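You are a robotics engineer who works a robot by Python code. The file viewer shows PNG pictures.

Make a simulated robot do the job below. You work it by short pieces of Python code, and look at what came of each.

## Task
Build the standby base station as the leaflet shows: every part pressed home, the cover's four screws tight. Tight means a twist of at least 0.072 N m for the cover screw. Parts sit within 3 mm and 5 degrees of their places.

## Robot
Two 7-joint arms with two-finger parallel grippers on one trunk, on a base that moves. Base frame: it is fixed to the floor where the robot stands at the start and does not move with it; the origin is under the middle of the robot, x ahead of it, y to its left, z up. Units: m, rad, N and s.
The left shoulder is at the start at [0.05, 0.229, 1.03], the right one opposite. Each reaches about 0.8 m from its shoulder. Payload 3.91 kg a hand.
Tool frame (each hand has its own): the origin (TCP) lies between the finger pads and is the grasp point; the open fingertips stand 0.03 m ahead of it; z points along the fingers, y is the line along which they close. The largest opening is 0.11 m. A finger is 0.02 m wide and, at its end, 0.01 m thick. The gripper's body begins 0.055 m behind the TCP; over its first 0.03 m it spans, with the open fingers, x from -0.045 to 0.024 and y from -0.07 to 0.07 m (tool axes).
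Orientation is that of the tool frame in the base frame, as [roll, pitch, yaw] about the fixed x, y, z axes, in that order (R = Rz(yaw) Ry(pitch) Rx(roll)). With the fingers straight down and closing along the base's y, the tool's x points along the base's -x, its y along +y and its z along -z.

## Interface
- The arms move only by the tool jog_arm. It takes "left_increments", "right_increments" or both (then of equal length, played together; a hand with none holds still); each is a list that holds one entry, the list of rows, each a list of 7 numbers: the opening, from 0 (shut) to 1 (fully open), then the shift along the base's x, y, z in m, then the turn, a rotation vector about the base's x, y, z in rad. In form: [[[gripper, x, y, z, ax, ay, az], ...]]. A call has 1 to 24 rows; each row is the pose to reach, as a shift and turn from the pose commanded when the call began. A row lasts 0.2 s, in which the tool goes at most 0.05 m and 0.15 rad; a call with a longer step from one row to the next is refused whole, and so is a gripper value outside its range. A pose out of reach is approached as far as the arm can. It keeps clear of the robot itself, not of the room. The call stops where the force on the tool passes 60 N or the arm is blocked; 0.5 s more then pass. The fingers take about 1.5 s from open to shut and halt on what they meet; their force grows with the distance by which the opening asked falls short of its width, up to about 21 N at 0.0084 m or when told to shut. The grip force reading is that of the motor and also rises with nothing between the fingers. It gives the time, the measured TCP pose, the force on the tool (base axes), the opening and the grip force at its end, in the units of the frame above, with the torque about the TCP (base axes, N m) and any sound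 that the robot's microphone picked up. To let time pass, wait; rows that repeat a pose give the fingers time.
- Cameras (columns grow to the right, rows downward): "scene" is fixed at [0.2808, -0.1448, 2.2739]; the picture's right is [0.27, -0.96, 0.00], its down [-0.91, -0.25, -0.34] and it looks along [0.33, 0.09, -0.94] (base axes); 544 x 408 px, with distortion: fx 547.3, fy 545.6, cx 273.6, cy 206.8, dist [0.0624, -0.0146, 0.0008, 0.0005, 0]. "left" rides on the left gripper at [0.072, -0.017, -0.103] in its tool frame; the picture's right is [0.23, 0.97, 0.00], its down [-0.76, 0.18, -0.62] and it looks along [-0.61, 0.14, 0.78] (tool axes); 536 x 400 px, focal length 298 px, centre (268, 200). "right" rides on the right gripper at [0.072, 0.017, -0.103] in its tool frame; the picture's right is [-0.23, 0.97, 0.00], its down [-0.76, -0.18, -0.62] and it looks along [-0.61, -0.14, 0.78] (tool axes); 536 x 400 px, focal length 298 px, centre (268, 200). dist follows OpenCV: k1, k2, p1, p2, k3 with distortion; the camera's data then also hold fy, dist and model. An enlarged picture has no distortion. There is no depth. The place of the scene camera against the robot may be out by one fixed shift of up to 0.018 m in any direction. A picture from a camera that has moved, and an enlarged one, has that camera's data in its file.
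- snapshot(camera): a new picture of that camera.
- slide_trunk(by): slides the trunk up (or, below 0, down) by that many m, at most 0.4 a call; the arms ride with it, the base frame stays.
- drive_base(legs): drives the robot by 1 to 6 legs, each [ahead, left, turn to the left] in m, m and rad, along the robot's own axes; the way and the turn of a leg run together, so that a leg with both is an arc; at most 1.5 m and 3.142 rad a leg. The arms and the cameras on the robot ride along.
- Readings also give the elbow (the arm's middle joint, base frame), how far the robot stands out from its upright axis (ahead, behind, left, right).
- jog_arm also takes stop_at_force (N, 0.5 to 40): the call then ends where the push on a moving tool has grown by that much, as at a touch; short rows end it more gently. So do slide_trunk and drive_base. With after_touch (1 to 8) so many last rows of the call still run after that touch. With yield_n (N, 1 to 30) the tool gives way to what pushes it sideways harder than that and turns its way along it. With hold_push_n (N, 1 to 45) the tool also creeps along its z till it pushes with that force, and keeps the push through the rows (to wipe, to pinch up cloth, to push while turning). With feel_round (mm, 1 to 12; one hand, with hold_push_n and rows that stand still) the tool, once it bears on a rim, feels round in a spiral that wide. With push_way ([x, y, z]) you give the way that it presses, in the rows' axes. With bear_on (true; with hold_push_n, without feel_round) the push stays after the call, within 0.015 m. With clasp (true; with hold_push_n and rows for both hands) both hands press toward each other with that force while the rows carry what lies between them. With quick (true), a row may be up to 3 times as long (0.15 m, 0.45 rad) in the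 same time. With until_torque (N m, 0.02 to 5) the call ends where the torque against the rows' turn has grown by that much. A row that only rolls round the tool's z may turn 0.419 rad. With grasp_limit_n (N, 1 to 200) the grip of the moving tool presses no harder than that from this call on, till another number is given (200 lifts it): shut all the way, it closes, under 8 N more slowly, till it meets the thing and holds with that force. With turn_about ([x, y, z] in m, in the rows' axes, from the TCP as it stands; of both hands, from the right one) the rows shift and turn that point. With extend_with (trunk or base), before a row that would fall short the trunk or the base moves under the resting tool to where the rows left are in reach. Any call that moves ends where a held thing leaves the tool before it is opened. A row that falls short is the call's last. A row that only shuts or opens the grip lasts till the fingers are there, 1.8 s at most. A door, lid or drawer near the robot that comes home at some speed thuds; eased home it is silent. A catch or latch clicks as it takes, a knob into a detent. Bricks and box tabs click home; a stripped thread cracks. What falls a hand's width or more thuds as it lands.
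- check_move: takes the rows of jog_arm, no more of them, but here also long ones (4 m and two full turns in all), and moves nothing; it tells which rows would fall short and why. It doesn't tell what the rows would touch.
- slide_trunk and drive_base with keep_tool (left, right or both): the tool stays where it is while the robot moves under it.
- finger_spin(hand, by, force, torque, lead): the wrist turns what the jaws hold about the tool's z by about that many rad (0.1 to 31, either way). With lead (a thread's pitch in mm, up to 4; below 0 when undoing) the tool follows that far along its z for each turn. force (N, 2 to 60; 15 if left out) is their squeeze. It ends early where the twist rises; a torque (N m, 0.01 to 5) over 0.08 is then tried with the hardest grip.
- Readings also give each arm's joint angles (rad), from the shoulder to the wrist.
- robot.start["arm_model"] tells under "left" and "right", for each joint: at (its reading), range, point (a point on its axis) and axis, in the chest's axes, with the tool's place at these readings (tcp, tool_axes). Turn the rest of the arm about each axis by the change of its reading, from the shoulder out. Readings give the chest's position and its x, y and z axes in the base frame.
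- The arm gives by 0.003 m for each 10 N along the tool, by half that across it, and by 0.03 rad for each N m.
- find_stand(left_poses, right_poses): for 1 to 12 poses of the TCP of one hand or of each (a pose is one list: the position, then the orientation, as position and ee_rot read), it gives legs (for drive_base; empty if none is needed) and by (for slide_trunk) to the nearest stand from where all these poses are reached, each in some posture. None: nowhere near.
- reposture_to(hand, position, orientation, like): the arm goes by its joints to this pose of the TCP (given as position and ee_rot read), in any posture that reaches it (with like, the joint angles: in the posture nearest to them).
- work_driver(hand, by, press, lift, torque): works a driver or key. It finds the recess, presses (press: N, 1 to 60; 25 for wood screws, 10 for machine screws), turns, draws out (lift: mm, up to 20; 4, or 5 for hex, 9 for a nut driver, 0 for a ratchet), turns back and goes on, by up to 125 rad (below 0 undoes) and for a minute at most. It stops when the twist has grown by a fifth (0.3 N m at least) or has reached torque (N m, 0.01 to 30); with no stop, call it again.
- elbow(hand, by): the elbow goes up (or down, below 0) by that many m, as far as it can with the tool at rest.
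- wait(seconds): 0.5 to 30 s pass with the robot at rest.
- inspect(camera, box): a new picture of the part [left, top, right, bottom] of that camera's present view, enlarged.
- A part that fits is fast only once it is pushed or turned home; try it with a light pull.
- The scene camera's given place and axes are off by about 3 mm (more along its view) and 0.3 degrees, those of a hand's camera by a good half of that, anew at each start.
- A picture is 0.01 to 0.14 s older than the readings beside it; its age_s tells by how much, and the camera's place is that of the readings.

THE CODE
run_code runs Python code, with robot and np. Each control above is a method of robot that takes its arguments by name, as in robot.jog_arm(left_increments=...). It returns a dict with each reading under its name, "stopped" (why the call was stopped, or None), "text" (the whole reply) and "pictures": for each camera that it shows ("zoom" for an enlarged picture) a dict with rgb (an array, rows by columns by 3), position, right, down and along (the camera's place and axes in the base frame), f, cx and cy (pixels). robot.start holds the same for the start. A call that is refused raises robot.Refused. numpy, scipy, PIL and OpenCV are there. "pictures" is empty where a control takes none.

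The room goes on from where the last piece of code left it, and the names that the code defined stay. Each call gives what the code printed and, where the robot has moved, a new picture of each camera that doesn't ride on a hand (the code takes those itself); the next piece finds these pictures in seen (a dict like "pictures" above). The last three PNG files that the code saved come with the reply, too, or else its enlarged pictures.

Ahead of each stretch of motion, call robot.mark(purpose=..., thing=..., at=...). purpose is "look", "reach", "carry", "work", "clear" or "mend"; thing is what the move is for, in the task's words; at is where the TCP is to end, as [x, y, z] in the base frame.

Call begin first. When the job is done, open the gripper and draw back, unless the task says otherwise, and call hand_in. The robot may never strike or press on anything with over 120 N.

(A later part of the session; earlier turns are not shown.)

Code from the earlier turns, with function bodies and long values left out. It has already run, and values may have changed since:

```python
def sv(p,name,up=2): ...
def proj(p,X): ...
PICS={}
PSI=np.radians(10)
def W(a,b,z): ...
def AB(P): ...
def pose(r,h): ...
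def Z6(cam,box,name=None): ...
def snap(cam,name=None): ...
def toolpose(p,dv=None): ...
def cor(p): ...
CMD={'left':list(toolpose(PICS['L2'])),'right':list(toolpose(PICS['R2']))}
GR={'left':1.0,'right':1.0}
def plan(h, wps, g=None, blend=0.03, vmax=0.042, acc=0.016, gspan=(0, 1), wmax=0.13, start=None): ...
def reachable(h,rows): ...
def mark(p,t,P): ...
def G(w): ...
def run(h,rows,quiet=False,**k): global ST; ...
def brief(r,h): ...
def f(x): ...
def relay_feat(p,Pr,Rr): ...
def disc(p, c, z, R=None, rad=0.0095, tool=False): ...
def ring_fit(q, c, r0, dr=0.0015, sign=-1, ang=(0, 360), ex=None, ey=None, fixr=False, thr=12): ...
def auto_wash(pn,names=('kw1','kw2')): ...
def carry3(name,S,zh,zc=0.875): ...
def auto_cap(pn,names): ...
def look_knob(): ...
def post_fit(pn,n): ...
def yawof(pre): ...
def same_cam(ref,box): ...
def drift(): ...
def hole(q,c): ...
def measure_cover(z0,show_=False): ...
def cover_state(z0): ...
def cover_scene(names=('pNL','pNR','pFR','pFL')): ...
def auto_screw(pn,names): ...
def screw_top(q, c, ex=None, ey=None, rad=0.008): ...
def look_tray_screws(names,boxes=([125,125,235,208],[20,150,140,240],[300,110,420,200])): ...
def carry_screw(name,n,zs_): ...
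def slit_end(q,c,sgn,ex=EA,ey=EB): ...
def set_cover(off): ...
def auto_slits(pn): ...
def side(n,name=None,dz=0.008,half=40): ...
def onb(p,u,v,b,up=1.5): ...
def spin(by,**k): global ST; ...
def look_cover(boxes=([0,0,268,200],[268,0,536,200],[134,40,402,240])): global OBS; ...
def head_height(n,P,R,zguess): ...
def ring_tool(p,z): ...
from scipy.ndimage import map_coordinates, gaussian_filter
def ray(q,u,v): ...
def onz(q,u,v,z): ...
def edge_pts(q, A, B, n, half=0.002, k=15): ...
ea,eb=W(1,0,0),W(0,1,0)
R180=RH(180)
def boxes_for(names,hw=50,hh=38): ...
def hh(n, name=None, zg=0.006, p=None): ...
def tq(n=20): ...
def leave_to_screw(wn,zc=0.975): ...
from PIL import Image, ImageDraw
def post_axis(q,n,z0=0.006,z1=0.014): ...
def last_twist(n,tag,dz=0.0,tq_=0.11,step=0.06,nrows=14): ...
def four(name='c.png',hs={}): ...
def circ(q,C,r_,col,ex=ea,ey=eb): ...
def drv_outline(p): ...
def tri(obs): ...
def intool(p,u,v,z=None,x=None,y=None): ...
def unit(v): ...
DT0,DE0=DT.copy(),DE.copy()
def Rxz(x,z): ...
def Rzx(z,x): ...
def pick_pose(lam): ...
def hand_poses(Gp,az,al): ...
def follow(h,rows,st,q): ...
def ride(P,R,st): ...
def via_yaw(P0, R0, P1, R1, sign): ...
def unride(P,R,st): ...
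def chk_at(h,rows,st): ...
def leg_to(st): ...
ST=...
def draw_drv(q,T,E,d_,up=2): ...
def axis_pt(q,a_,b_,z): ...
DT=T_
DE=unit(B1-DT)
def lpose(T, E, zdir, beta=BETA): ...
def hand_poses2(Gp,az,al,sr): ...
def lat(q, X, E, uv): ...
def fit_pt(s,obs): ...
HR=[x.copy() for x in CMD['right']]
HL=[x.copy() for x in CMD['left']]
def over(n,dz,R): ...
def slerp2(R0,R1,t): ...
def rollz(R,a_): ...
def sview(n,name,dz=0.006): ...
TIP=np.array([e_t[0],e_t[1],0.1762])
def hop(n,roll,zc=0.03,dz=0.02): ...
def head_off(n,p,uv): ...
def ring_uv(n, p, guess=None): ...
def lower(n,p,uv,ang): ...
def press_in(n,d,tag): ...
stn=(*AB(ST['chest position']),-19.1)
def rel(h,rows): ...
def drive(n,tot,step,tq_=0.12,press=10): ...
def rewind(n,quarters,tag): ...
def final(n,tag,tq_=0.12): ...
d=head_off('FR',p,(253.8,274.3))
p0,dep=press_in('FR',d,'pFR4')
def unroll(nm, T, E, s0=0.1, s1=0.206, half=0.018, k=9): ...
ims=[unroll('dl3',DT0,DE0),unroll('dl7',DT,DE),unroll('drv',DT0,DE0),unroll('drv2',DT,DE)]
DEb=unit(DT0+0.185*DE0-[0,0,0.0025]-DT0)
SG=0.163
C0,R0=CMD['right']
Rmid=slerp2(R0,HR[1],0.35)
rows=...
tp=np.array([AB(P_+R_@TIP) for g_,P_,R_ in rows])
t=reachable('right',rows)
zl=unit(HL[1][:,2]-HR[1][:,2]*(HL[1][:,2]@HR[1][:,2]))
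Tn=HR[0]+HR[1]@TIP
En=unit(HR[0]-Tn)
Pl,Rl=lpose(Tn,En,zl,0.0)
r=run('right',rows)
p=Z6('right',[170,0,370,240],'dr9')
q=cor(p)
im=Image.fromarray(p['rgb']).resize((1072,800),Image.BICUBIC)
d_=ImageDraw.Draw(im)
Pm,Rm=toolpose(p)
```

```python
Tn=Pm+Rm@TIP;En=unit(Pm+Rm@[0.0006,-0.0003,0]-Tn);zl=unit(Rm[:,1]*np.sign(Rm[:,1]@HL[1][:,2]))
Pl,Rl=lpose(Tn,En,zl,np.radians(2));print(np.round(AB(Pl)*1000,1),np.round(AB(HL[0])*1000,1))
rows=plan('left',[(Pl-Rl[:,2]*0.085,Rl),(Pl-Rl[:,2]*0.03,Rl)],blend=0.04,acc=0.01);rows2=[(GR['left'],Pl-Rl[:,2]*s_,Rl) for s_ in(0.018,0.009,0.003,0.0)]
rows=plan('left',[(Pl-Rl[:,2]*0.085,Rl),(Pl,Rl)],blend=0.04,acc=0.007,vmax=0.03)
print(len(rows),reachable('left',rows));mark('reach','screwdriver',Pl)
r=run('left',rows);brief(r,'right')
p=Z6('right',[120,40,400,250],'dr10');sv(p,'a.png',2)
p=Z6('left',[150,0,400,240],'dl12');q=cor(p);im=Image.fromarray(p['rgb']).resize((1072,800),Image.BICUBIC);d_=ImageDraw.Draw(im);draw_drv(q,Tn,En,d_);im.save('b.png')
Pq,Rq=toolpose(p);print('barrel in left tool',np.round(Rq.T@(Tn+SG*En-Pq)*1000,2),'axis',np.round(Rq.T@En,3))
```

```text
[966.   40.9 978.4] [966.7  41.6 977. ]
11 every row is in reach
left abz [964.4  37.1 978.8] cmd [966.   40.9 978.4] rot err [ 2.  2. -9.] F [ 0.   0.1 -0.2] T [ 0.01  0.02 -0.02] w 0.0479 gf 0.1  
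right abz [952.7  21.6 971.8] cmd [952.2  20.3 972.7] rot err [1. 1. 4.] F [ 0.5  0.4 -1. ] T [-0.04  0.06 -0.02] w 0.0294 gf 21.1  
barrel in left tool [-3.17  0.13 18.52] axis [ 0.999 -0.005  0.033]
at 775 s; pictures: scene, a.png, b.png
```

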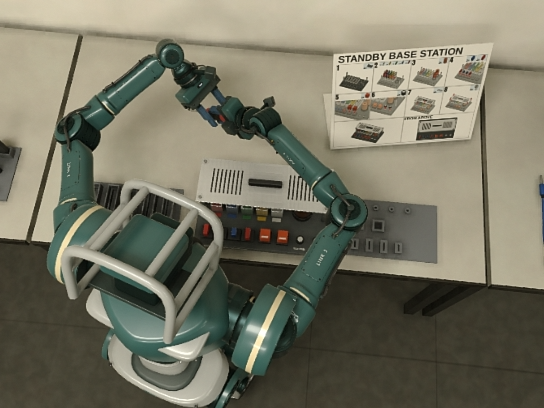

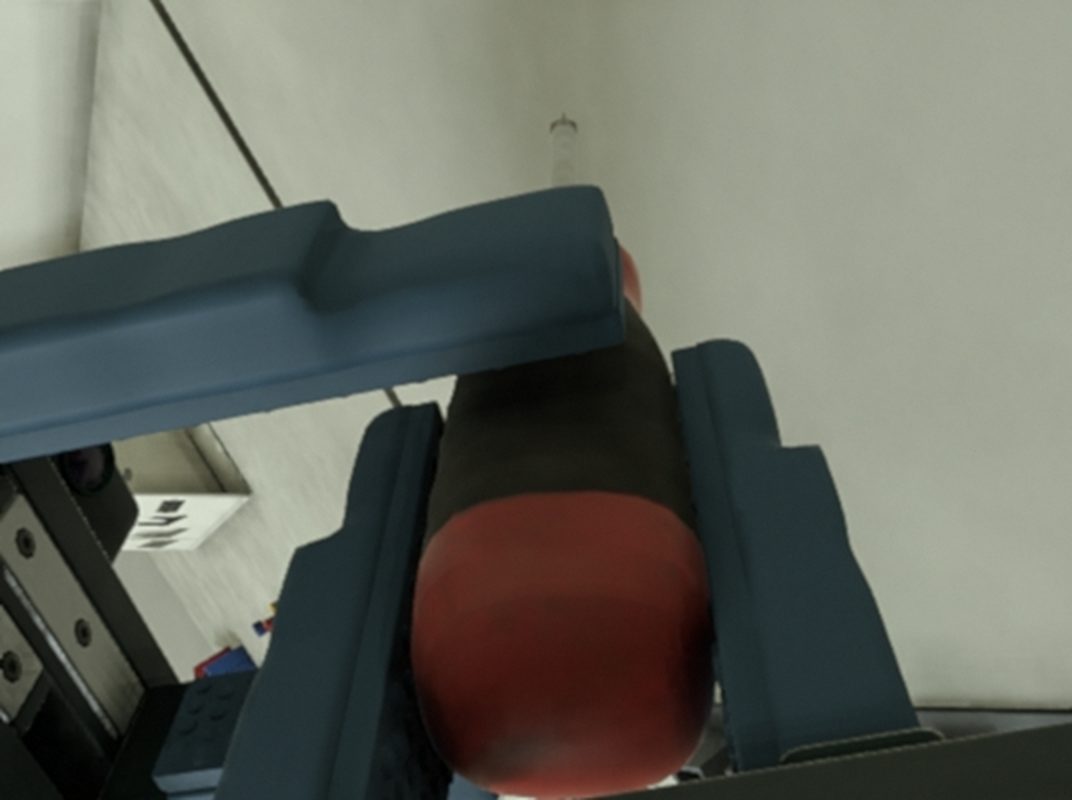

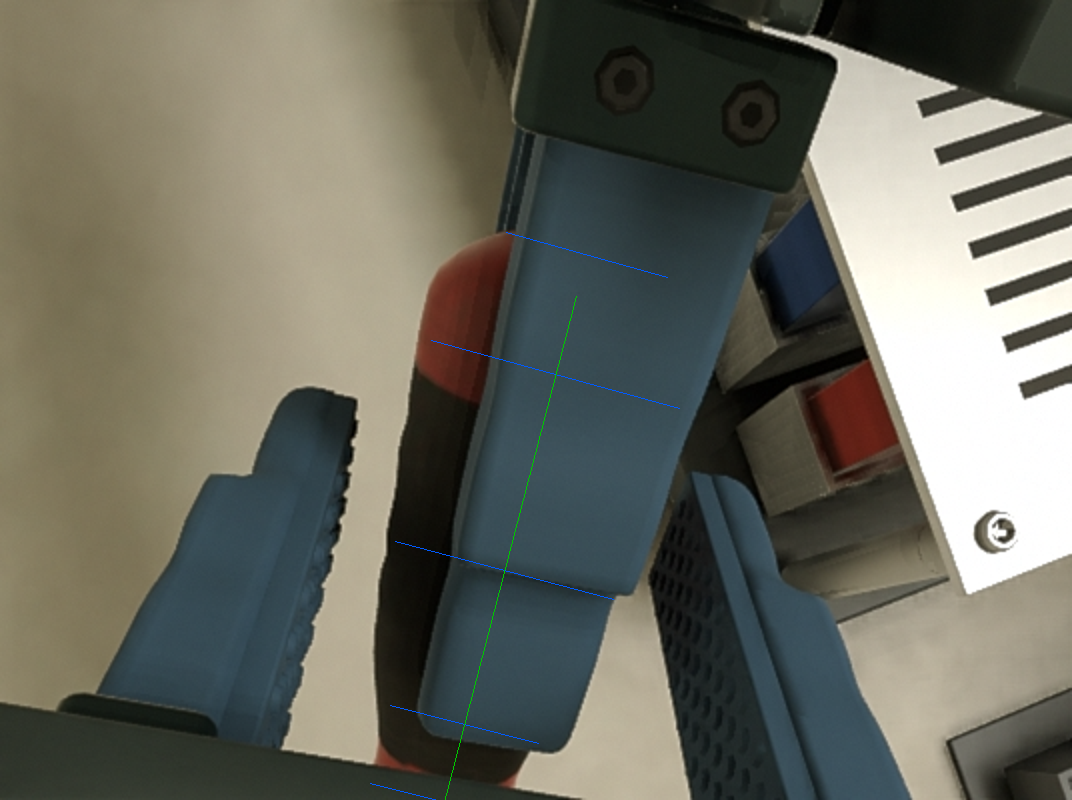

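```python
r=run('left',[(0.0,*CMD['left'])],grasp_limit_n=200);brief(r,'right')
assert 0.030<r['left_gripper_width']<0.036 and r['left_grasp_force']>18
C0,R0=CMD['right'];PR2=W(0.80,-0.17,1.10);mark('clear','screwdriver',PR2)
r=run('right',[(G(0.046),C0,R0)]);assert r['right_gripper_width']>0.041
rows=plan('right',[(C0-R0[:,2]*0.12,R0),(PR2,slerp2(R0,R180,0.6))],blend=0.035,acc=0.009,g=G(0.09),gspan=(0.5,1));print(reachable('right',rows))
r=run('right',rows);brief(r,'left')
p=Z6('left',[150,0,400,240],'dl13');q=cor(p);im=Image.fromarray(p['rgb']).resize((1072,800),Image.BICUBIC);d_=ImageDraw.Draw(im);draw_drv(q,Tn,En,d_);im.save('a.png')
p=Z6('scene',[180,80,270,148],'ds4');q=cor(p);im=Image.fromarray(p['rgb']).resize((1088,820),Image.BICUBIC);d_=ImageDraw.Draw(im);draw_drv(q,Tn,En,d_);im.save('b.png')
```

```text
left abz [967.2  38.4 979. ] cmd [966.   40.9 978.4] rot err [ 2.  2. -6.] F [ 2.5 -1.5  0. ] T [-0.   -0.01 -0.03] w 0.0331 gf 21.2  
right abz [952.8  22.5 971.6] cmd [952.2  20.3 972.7] rot err [1. 1. 6.] F [-1.6  0.8  0.3] T [-0.06  0.01  0.04] w 0.0294 gf 20.3  
right abz [953.3  21.1 972.3] cmd [952.2  20.3 972.7] rot err [1. 1. 4.] F [ 1.1 -0.7  0.3] T [ 0.01 -0.07 -0.01] w 0.0462 gf 0.0  
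every row is in reach
right abz [ 800.5 -169.4 1099. ] cmd [ 800. -170. 1100.] rot err [ 5. -0.  3.] F [ 0.5 -0.5 -0.1] T [ 0.01 -0.01  0.01] w 0.0896 gf 0.0  
left abz [967.2  38.4 978.8] cmd [966.   40.9 978.4] rot err [ 1.  2. -6.] F [-0.2  0.1  0.3] T [-0.03  0.02 -0.01] w 0.0331 gf 21.7
at 780 s; pictures: scene, a.png, b.png
```

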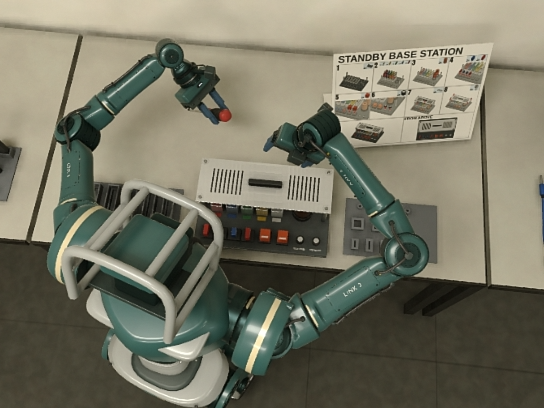

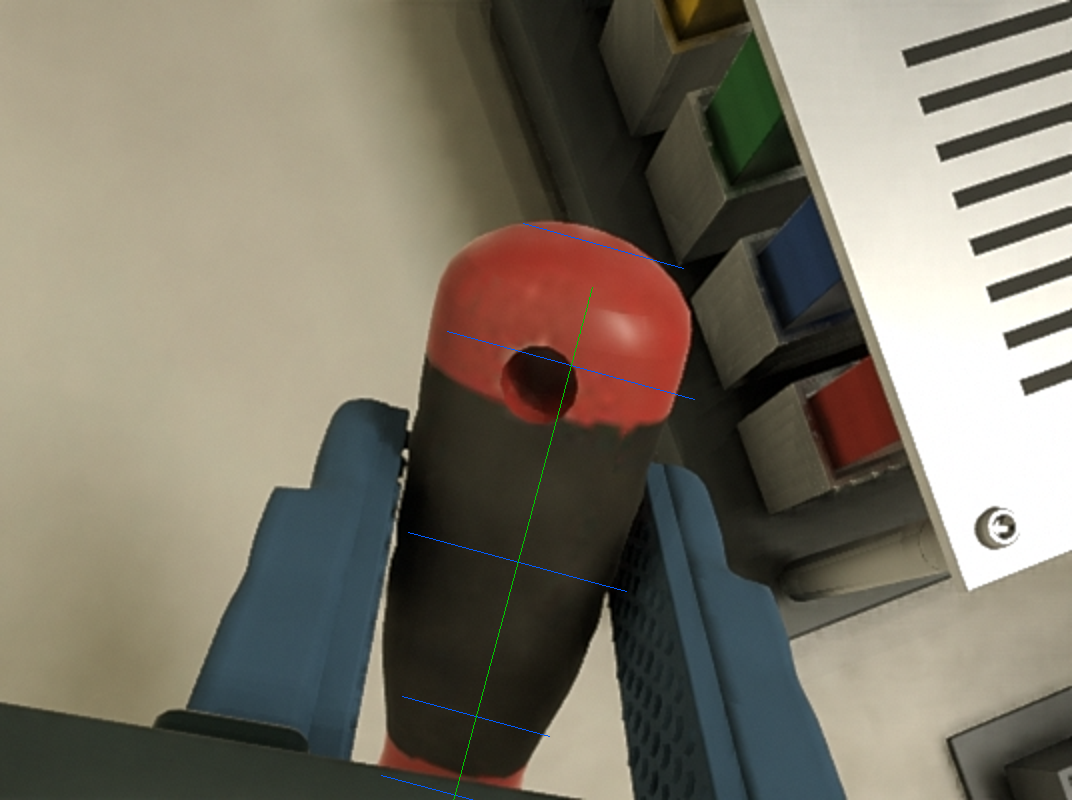

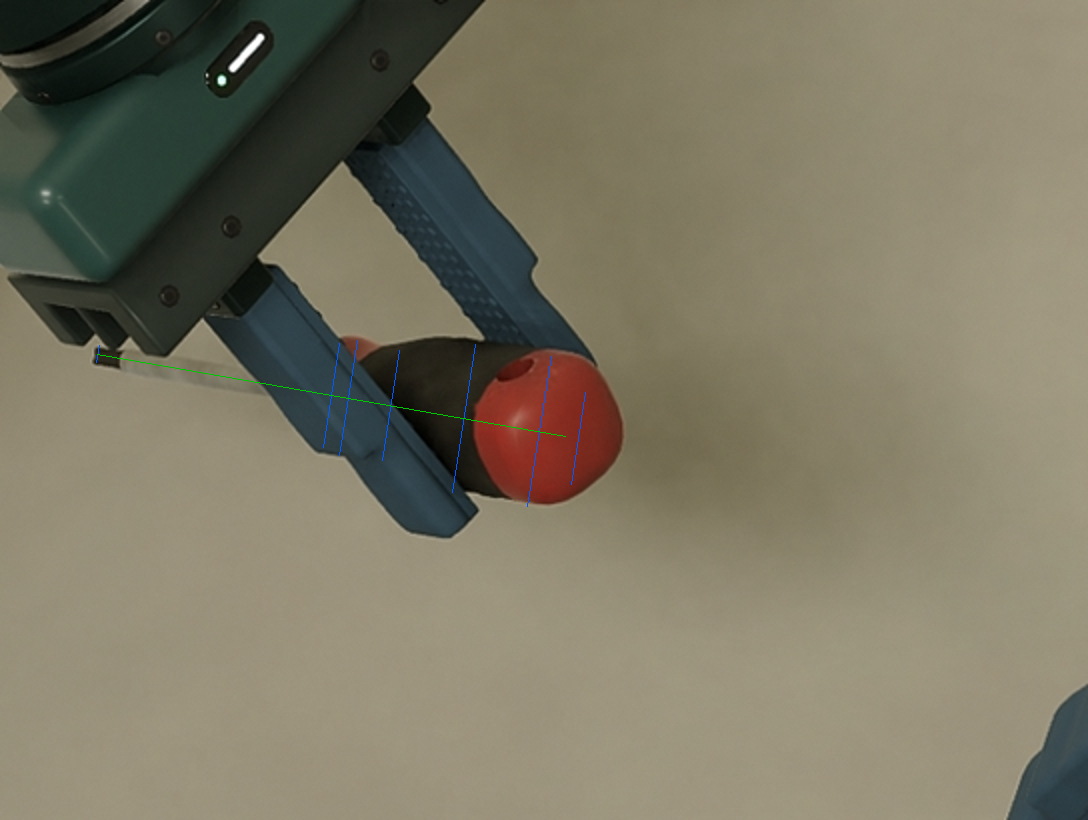

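```python
st2=(0.413,0.058,1.122,-31.5)
Pq,Rq=toolpose(PICS['dl13']);EL=unit(Rq.T@En*[1,0,1]);BL=Rq.T@(Tn+SG*En-Pq)*[1,0,1];print(np.round(EL,3),np.round(BL*1000,1))
def place_pose(back=0.0,dz=0.0):
    Rd=Rxz(DEb,np.array([0,0,-1.]));Rin=Rxz(EL,np.array([0,0,1.]));R=Rd@Rin.T;return DT0-ea*back+SG*DEb-R@BL+[0,0,dz],R
Pb,Rb_=place_pose(0.004);print(np.round(AB(Pb)*1000,1),'fingertip corners',[round((Pb+Rb_@[x,0,0.0315])[2]*1000,1) for x in(-0.009,0.009)])
def put_rows(start=None):
    P0,R0=start or CMD['left'];Pu=Pb+W(-0.01,0,0.06)
    return plan('left',[((Pu+P0)/2+W(-0.015,0,0.0),via_yaw(P0,R0,Pu,Rb_,-1)),(Pu,Rb_),(Pb+[0,0,0.012],Rb_)],blend=[0.08,0.025],acc=0.006,wmax=0.10,vmax=0.03,start=start)
rl=put_rows();print(len(rl),follow('left',rl,st2,np.array(ST['left_joint angles'])));print(chk_at('left',rl+[(0.0,Pb,Rb_)],st2)[:300])
for g_,P_,R_ in rl[::4]+rl[-1:]:
    c=P_+R_@BL;E=R_@EL;print(np.round(AB(c)*1000),'tip',np.round(AB(c-E*SG)*1000),'end',np.round(AB(c+E*0.042)*1000),'cam',np.round(AB(P_+R_@[0.081,-0.019,-0.115])*1000))
```

```text
[ 0.999 -0.     0.035] [-2.   0.  19.6]
[1147.3  181.6  814.7] fingertip corners [np.float64(782.5), np.float64(784.1)]
37 (array([ 1.4389,  0.8061, -1.7461,  0.7683,  1.613 , -1.3401, -1.3115]), (0.12, 6, 14), np.float64(0.0))
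every row is in reach
[961.  32. 962.] tip [1027.  140.  860.] end [944.   4. 988.] cam [ 989.   44. 1118.]
[971.  44. 953.] tip [1066.  132.  854.] end [947.  21. 979.] cam [ 991.   55. 1111.]
[990.  66. 938.] tip [1120.  108.  848.] end [957.  55. 961.] cam [ 998.   79. 1097.]
[1012.   88.  922.] tip [1156.   77.  847.] end [975.  91. 942.] cam [1008.  108. 1080.]
[1035.  109.  908.] tip [1172.   43.  849.] end [999. 127. 923.] cam [1023.  140. 1064.]
[1058.  129.  894.] tip [1167.   15.  854.] end [1030.  158.  905.] cam [1042.  171. 1047.]
[1082.  146.  882.] tip [1146.   -2.  857.] end [1066.  184.  888.] cam [1068.  201. 1030.]
[1111.  165.  868.] tip [1120.    3.  854.] end [1108.  207.  871.] cam [1102.  231. 1012.]
[1133.  178.  852.] tip [1091.   21.  843.] end [1144.  218.  854.] cam [1134.  251.  993.]
[1147.  181.  807.] tip [1104.   24.  798.] end [1158.  222.  809.] cam [1147.  254.  949.]
[1147.  181.  807.] tip [1104.   24.  798.] end [1158.  222.  809.] cam [1147.  254.  949.]
at 780 s; pictures: scene
```

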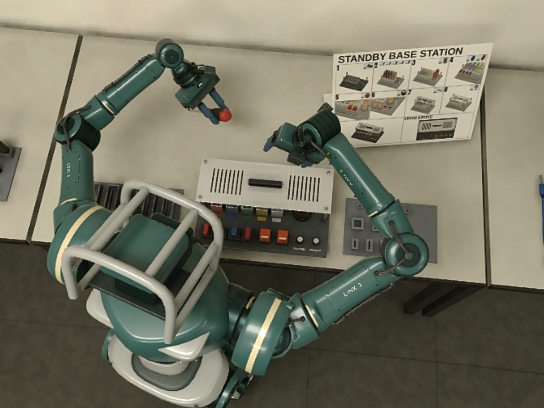

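```python
mark('carry','screwdriver',Pb)
leg=leg_to(st2);print(leg)
r=robot.drive_base(legs=[leg],keep_tool='left');ST=r;print(r['stopped'],np.round(AB(r['chest position']),3),np.degrees(np.arctan2(r['chest axes'][0][1],r['chest axes'][0][0])-PSI))
for h in('left','right'): CMD[h]=list(pose(r,h));brief(r,h)
assert r['left_gripper_width']>0.03 and not r['stopped']
rl=put_rows();t=reachable('left',rl+[(0.0,Pb,Rb_)]);print(len(rl),t[:200]);assert t.startswith('every')
r=run('left',rl)
if r['stopped']: CMD['left']=list(pose(r,'left'))
p=Z6('left',[150,0,400,240],'dl14');sv(p,'a.png',1)
p=Z6('scene',[160,60,250,128],'ds5');q=cor(p);im=Image.fromarray(p['rgb']).resize((1088,820),Image.BICUBIC);d_=ImageDraw.Draw(im);draw_drv(q,DT0+[0,0,0.012],DEb,d_);im.save('b.png')
```

```text
[0.0030926570219263266, -0.0004664400425446472, -0.2157689675568747]
None [0.413 0.057 1.12 ] -31.179012268016645
left abz [965.9  40.9 978.4] cmd [965.9  40.9 978.4] rot err [0. 0. 0.] F [ 0.3 -0.4  0. ] T [0.01 0.02 0.04] w 0.0331 gf 20.9  
right abz [ 747.8 -247.  1099.4] cmd [ 747.8 -247.  1099.4] rot err [0. 0. 0.] F [0.  0.  0.1] T [0.03 0.   0.03] w 0.0896 gf 0.1  
37 every row is in reach
left abz [1147.3  181.9  825.5] cmd [1147.3  181.6  826.7] rot err [ 5.  0. -1.] F [0.1 0.2 0.6] T [ 0.04 -0.03  0.01] w 0.0331 gf 20.6
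at 791 s; pictures: scene, a.png, b.png
```

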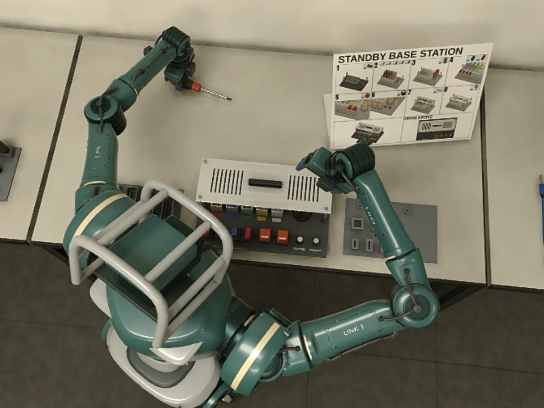

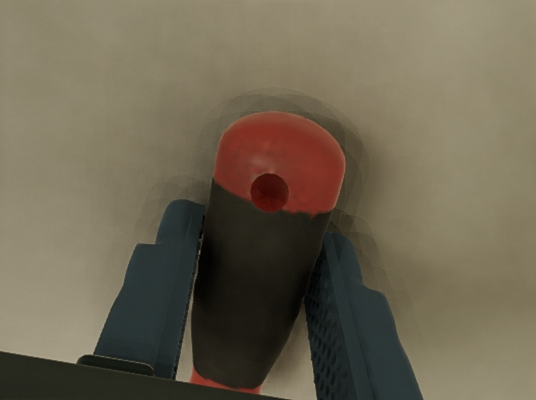

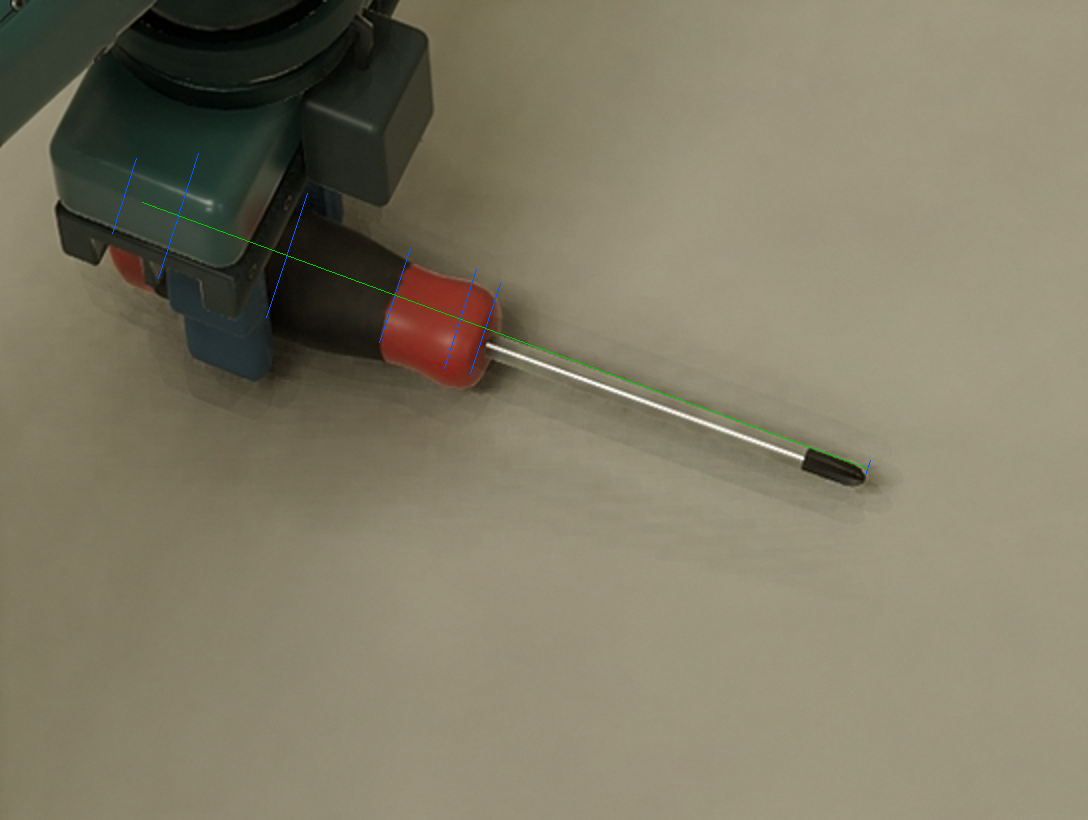

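```python
C0,R0=CMD['left'];mark('carry','screwdriver',Pb)
rows=[(0.0,C0-[0,0,z_],R0) for z_ in(0.003,0.006,0.008,0.0095,0.0107,0.0117,0.0125,0.0133,0.014)]
r=run('left',rows,stop_at_force=3)
if r['stopped']: CMD['left']=[np.array(r['left_position']),CMD['left'][1]]
C0,R0=CMD['left'];mark('clear','screwdriver',C0+[0,0,0.1])
r=run('left',[(G(0.041),C0,R0)])
p=Z6('left',[150,0,400,240],'dl15');sv(p,'a.png',1)
p=Z6('scene',[160,60,250,128],'ds6');q=cor(p);im=Image.fromarray(p['rgb']).resize((1088,820),Image.BICUBIC);d_=ImageDraw.Draw(im);draw_drv(q,DT0,DEb,d_);im.save('b.png')
```

```text
left abz [1145.9  184.1  814.7] cmd [1147.3  181.6  812.7] rot err [ 5.  0. -1.] F [-0.5  0.9  1.7] T [-0.08  0.03 -0.02] w 0.0331 gf 20.7  
left abz [1145.8  183.9  814.3] cmd [1147.3  181.6  812.7] rot err [-0.  2. -2.] F [-0.2  0.3 -0.6] T [-0.05 -0.   -0.03] w 0.0411 gf 0.1
at 793 s; pictures: scene, a.png, b.png
```

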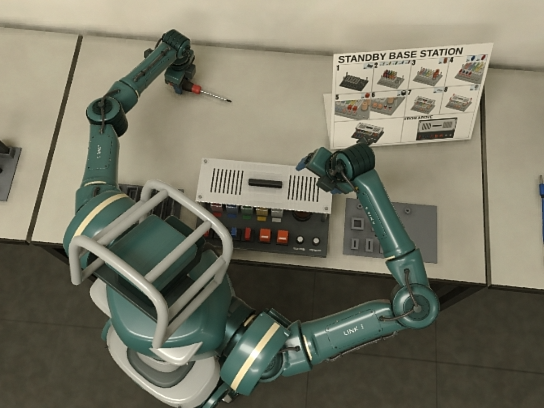

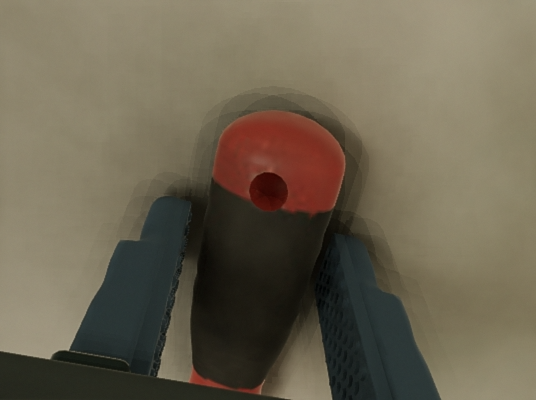

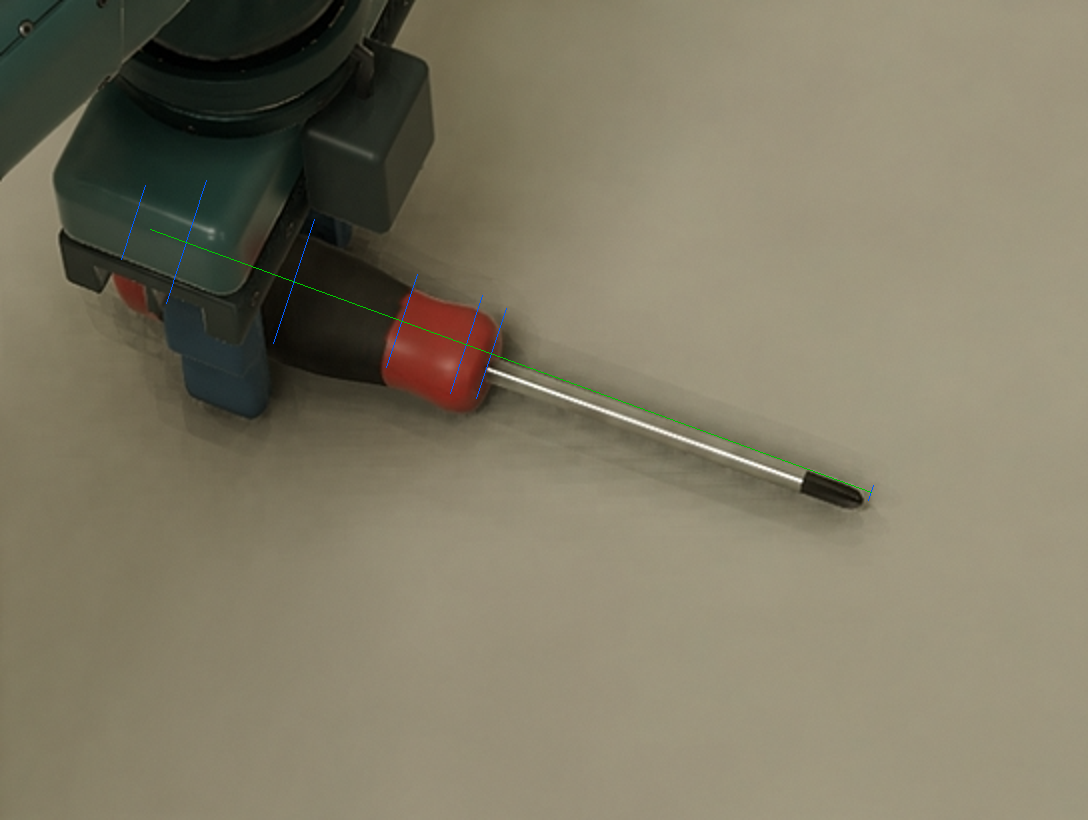

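```python
C0,R0=CMD['left'];PE=W(0.98,0.22,1.0);mark('clear','screwdriver',PE)
rows=plan('left',[(C0+[0,0,0.08],R0),(PE,R0)],blend=0.04,acc=0.009,g=1.0,gspan=(0.3,1));print(reachable('left',rows))
r=run('left',rows)
four('a.png')
p=Z6('scene',[185,145,345,265],'fin');sv(p,'b.png',2)
p=snap('right','finr');sv(p,'c.png',2)
```

```text
every row is in reach
left abz [ 980.8  220.5 1000.9] cmd [ 980.  220. 1000.] rot err [ 2. -0.  3.] F [ 0.2 -0.1 -0.2] T [-0.03 -0.01 -0.03] w 0.1096 gf 0.1
at 796 s; pictures: scene, a.png, b.png, c.png
```

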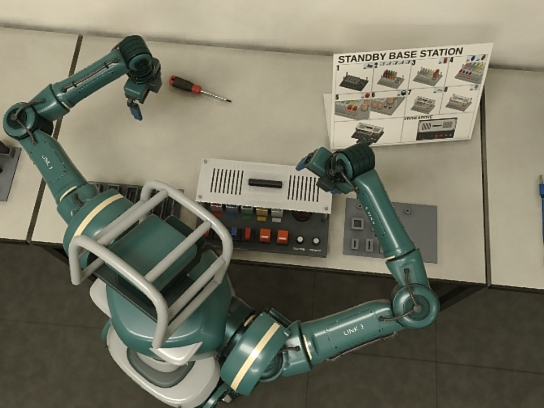

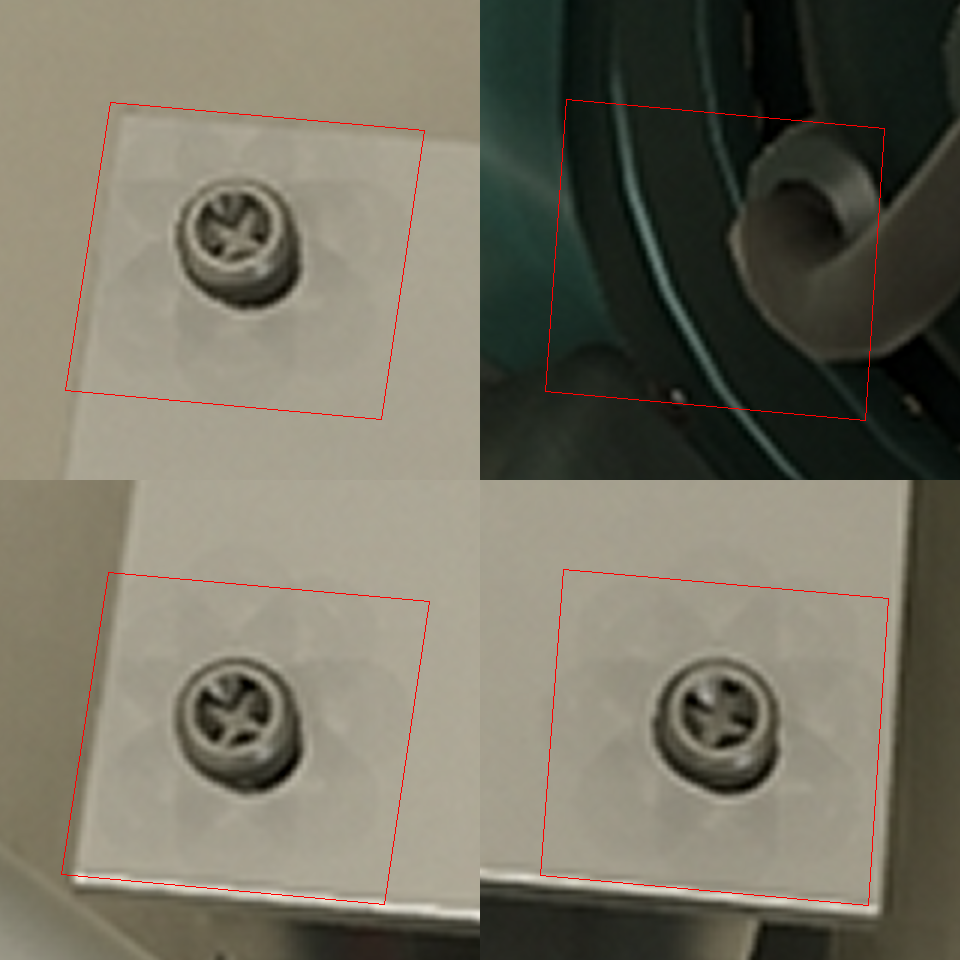

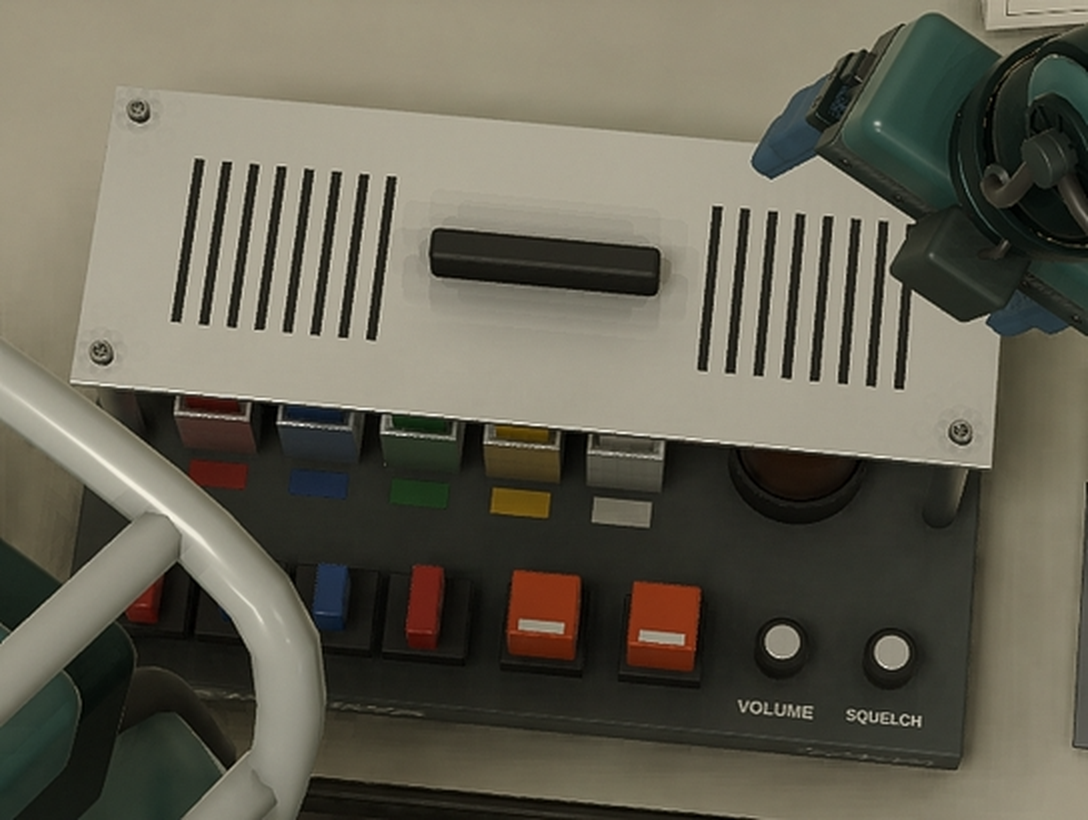

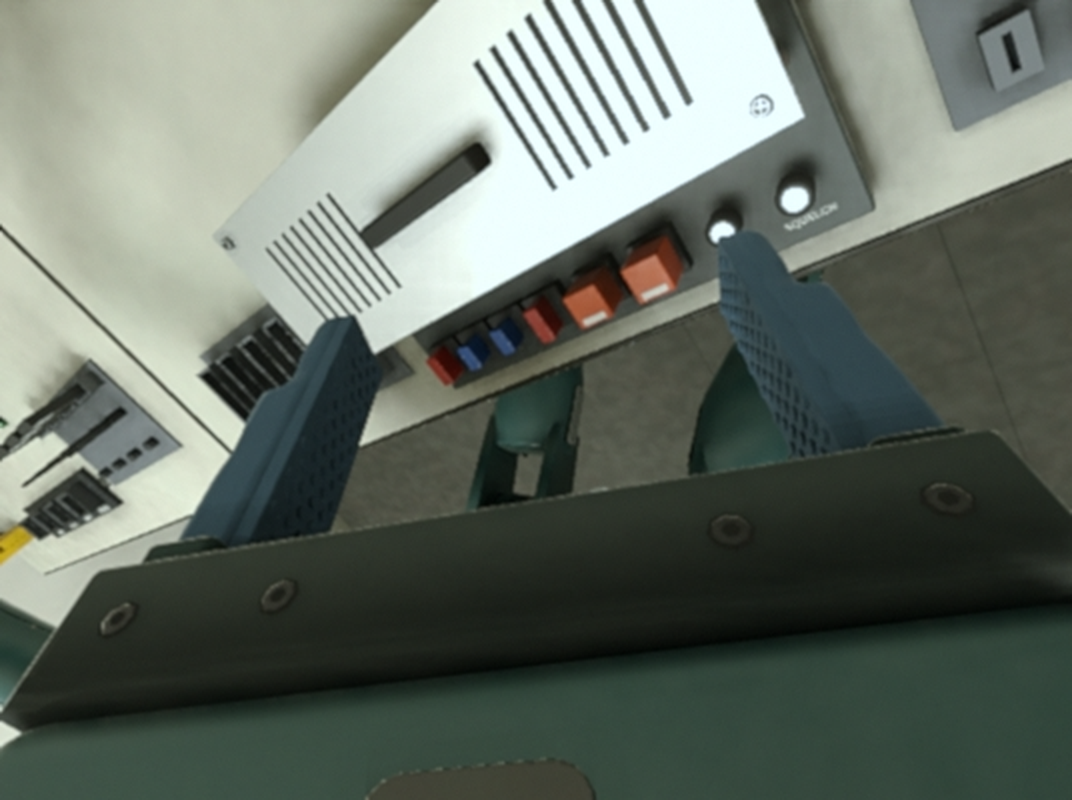

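```python
p=Z6('scene',[160,60,250,128],'ds7');Image.fromarray(np.hstack([PICS['drv']['rgb'],p['rgb']])).save('a.png')
p=snap('left','finl');sv(p,'b.png',2)
p=Z6('scene',[275,195,335,240],'fincell');sv(p,'c.png',1)
```

```text
at 796 s; pictures: a.png, b.png, c.png
```

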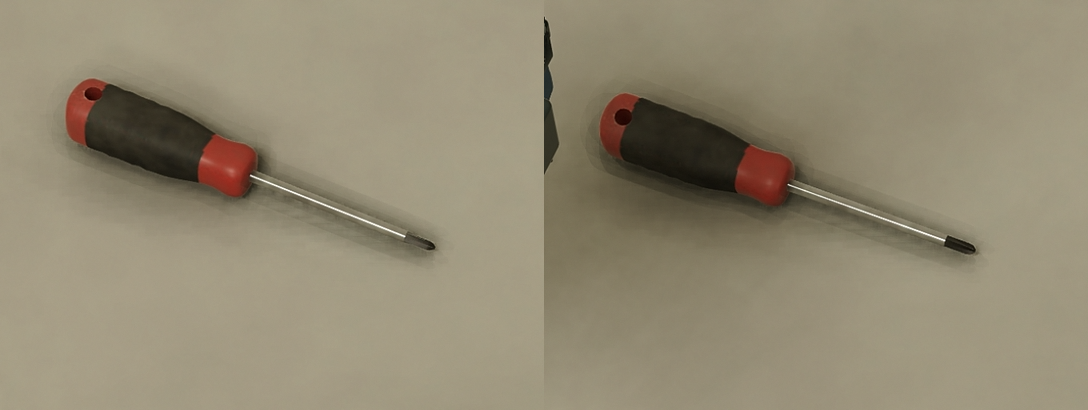

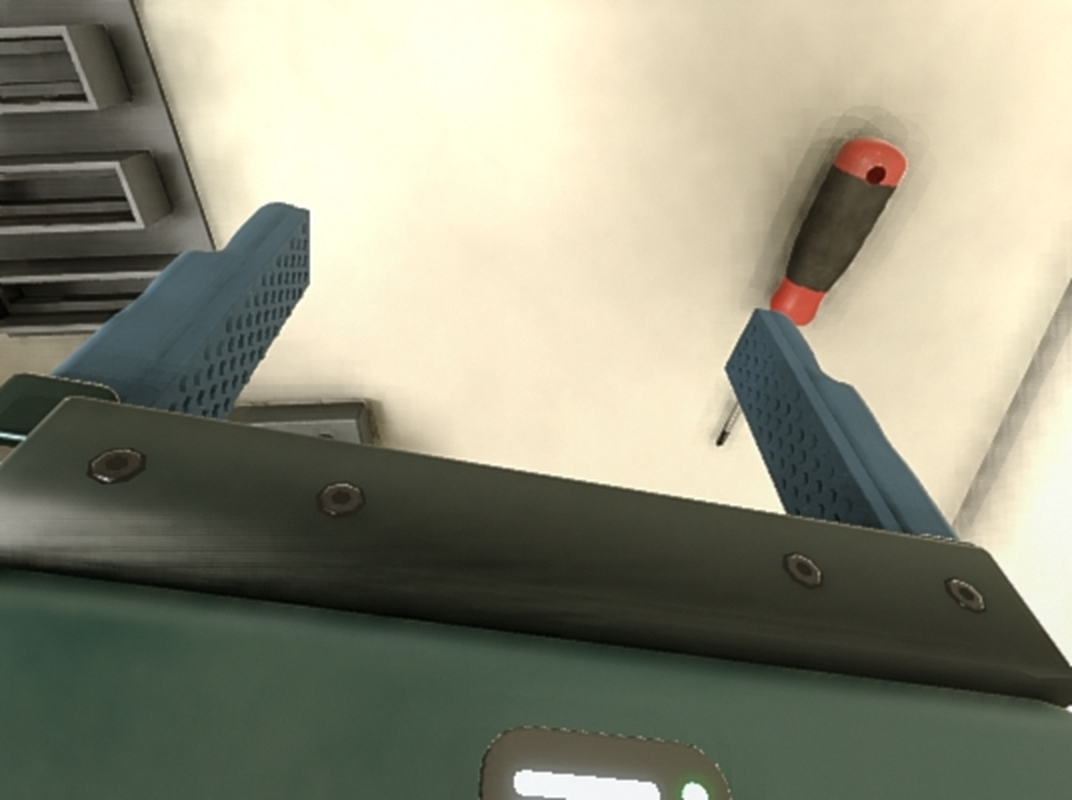

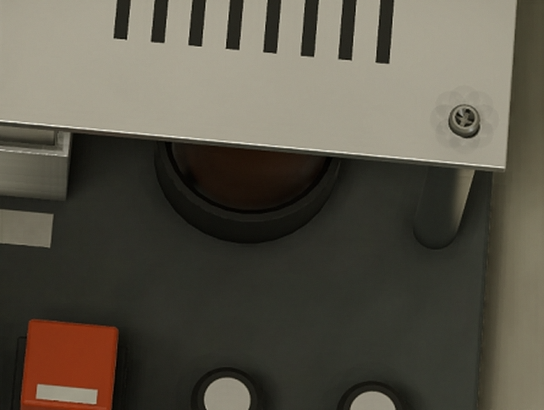

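Request:
hand_in()

```text
Handed in.
```

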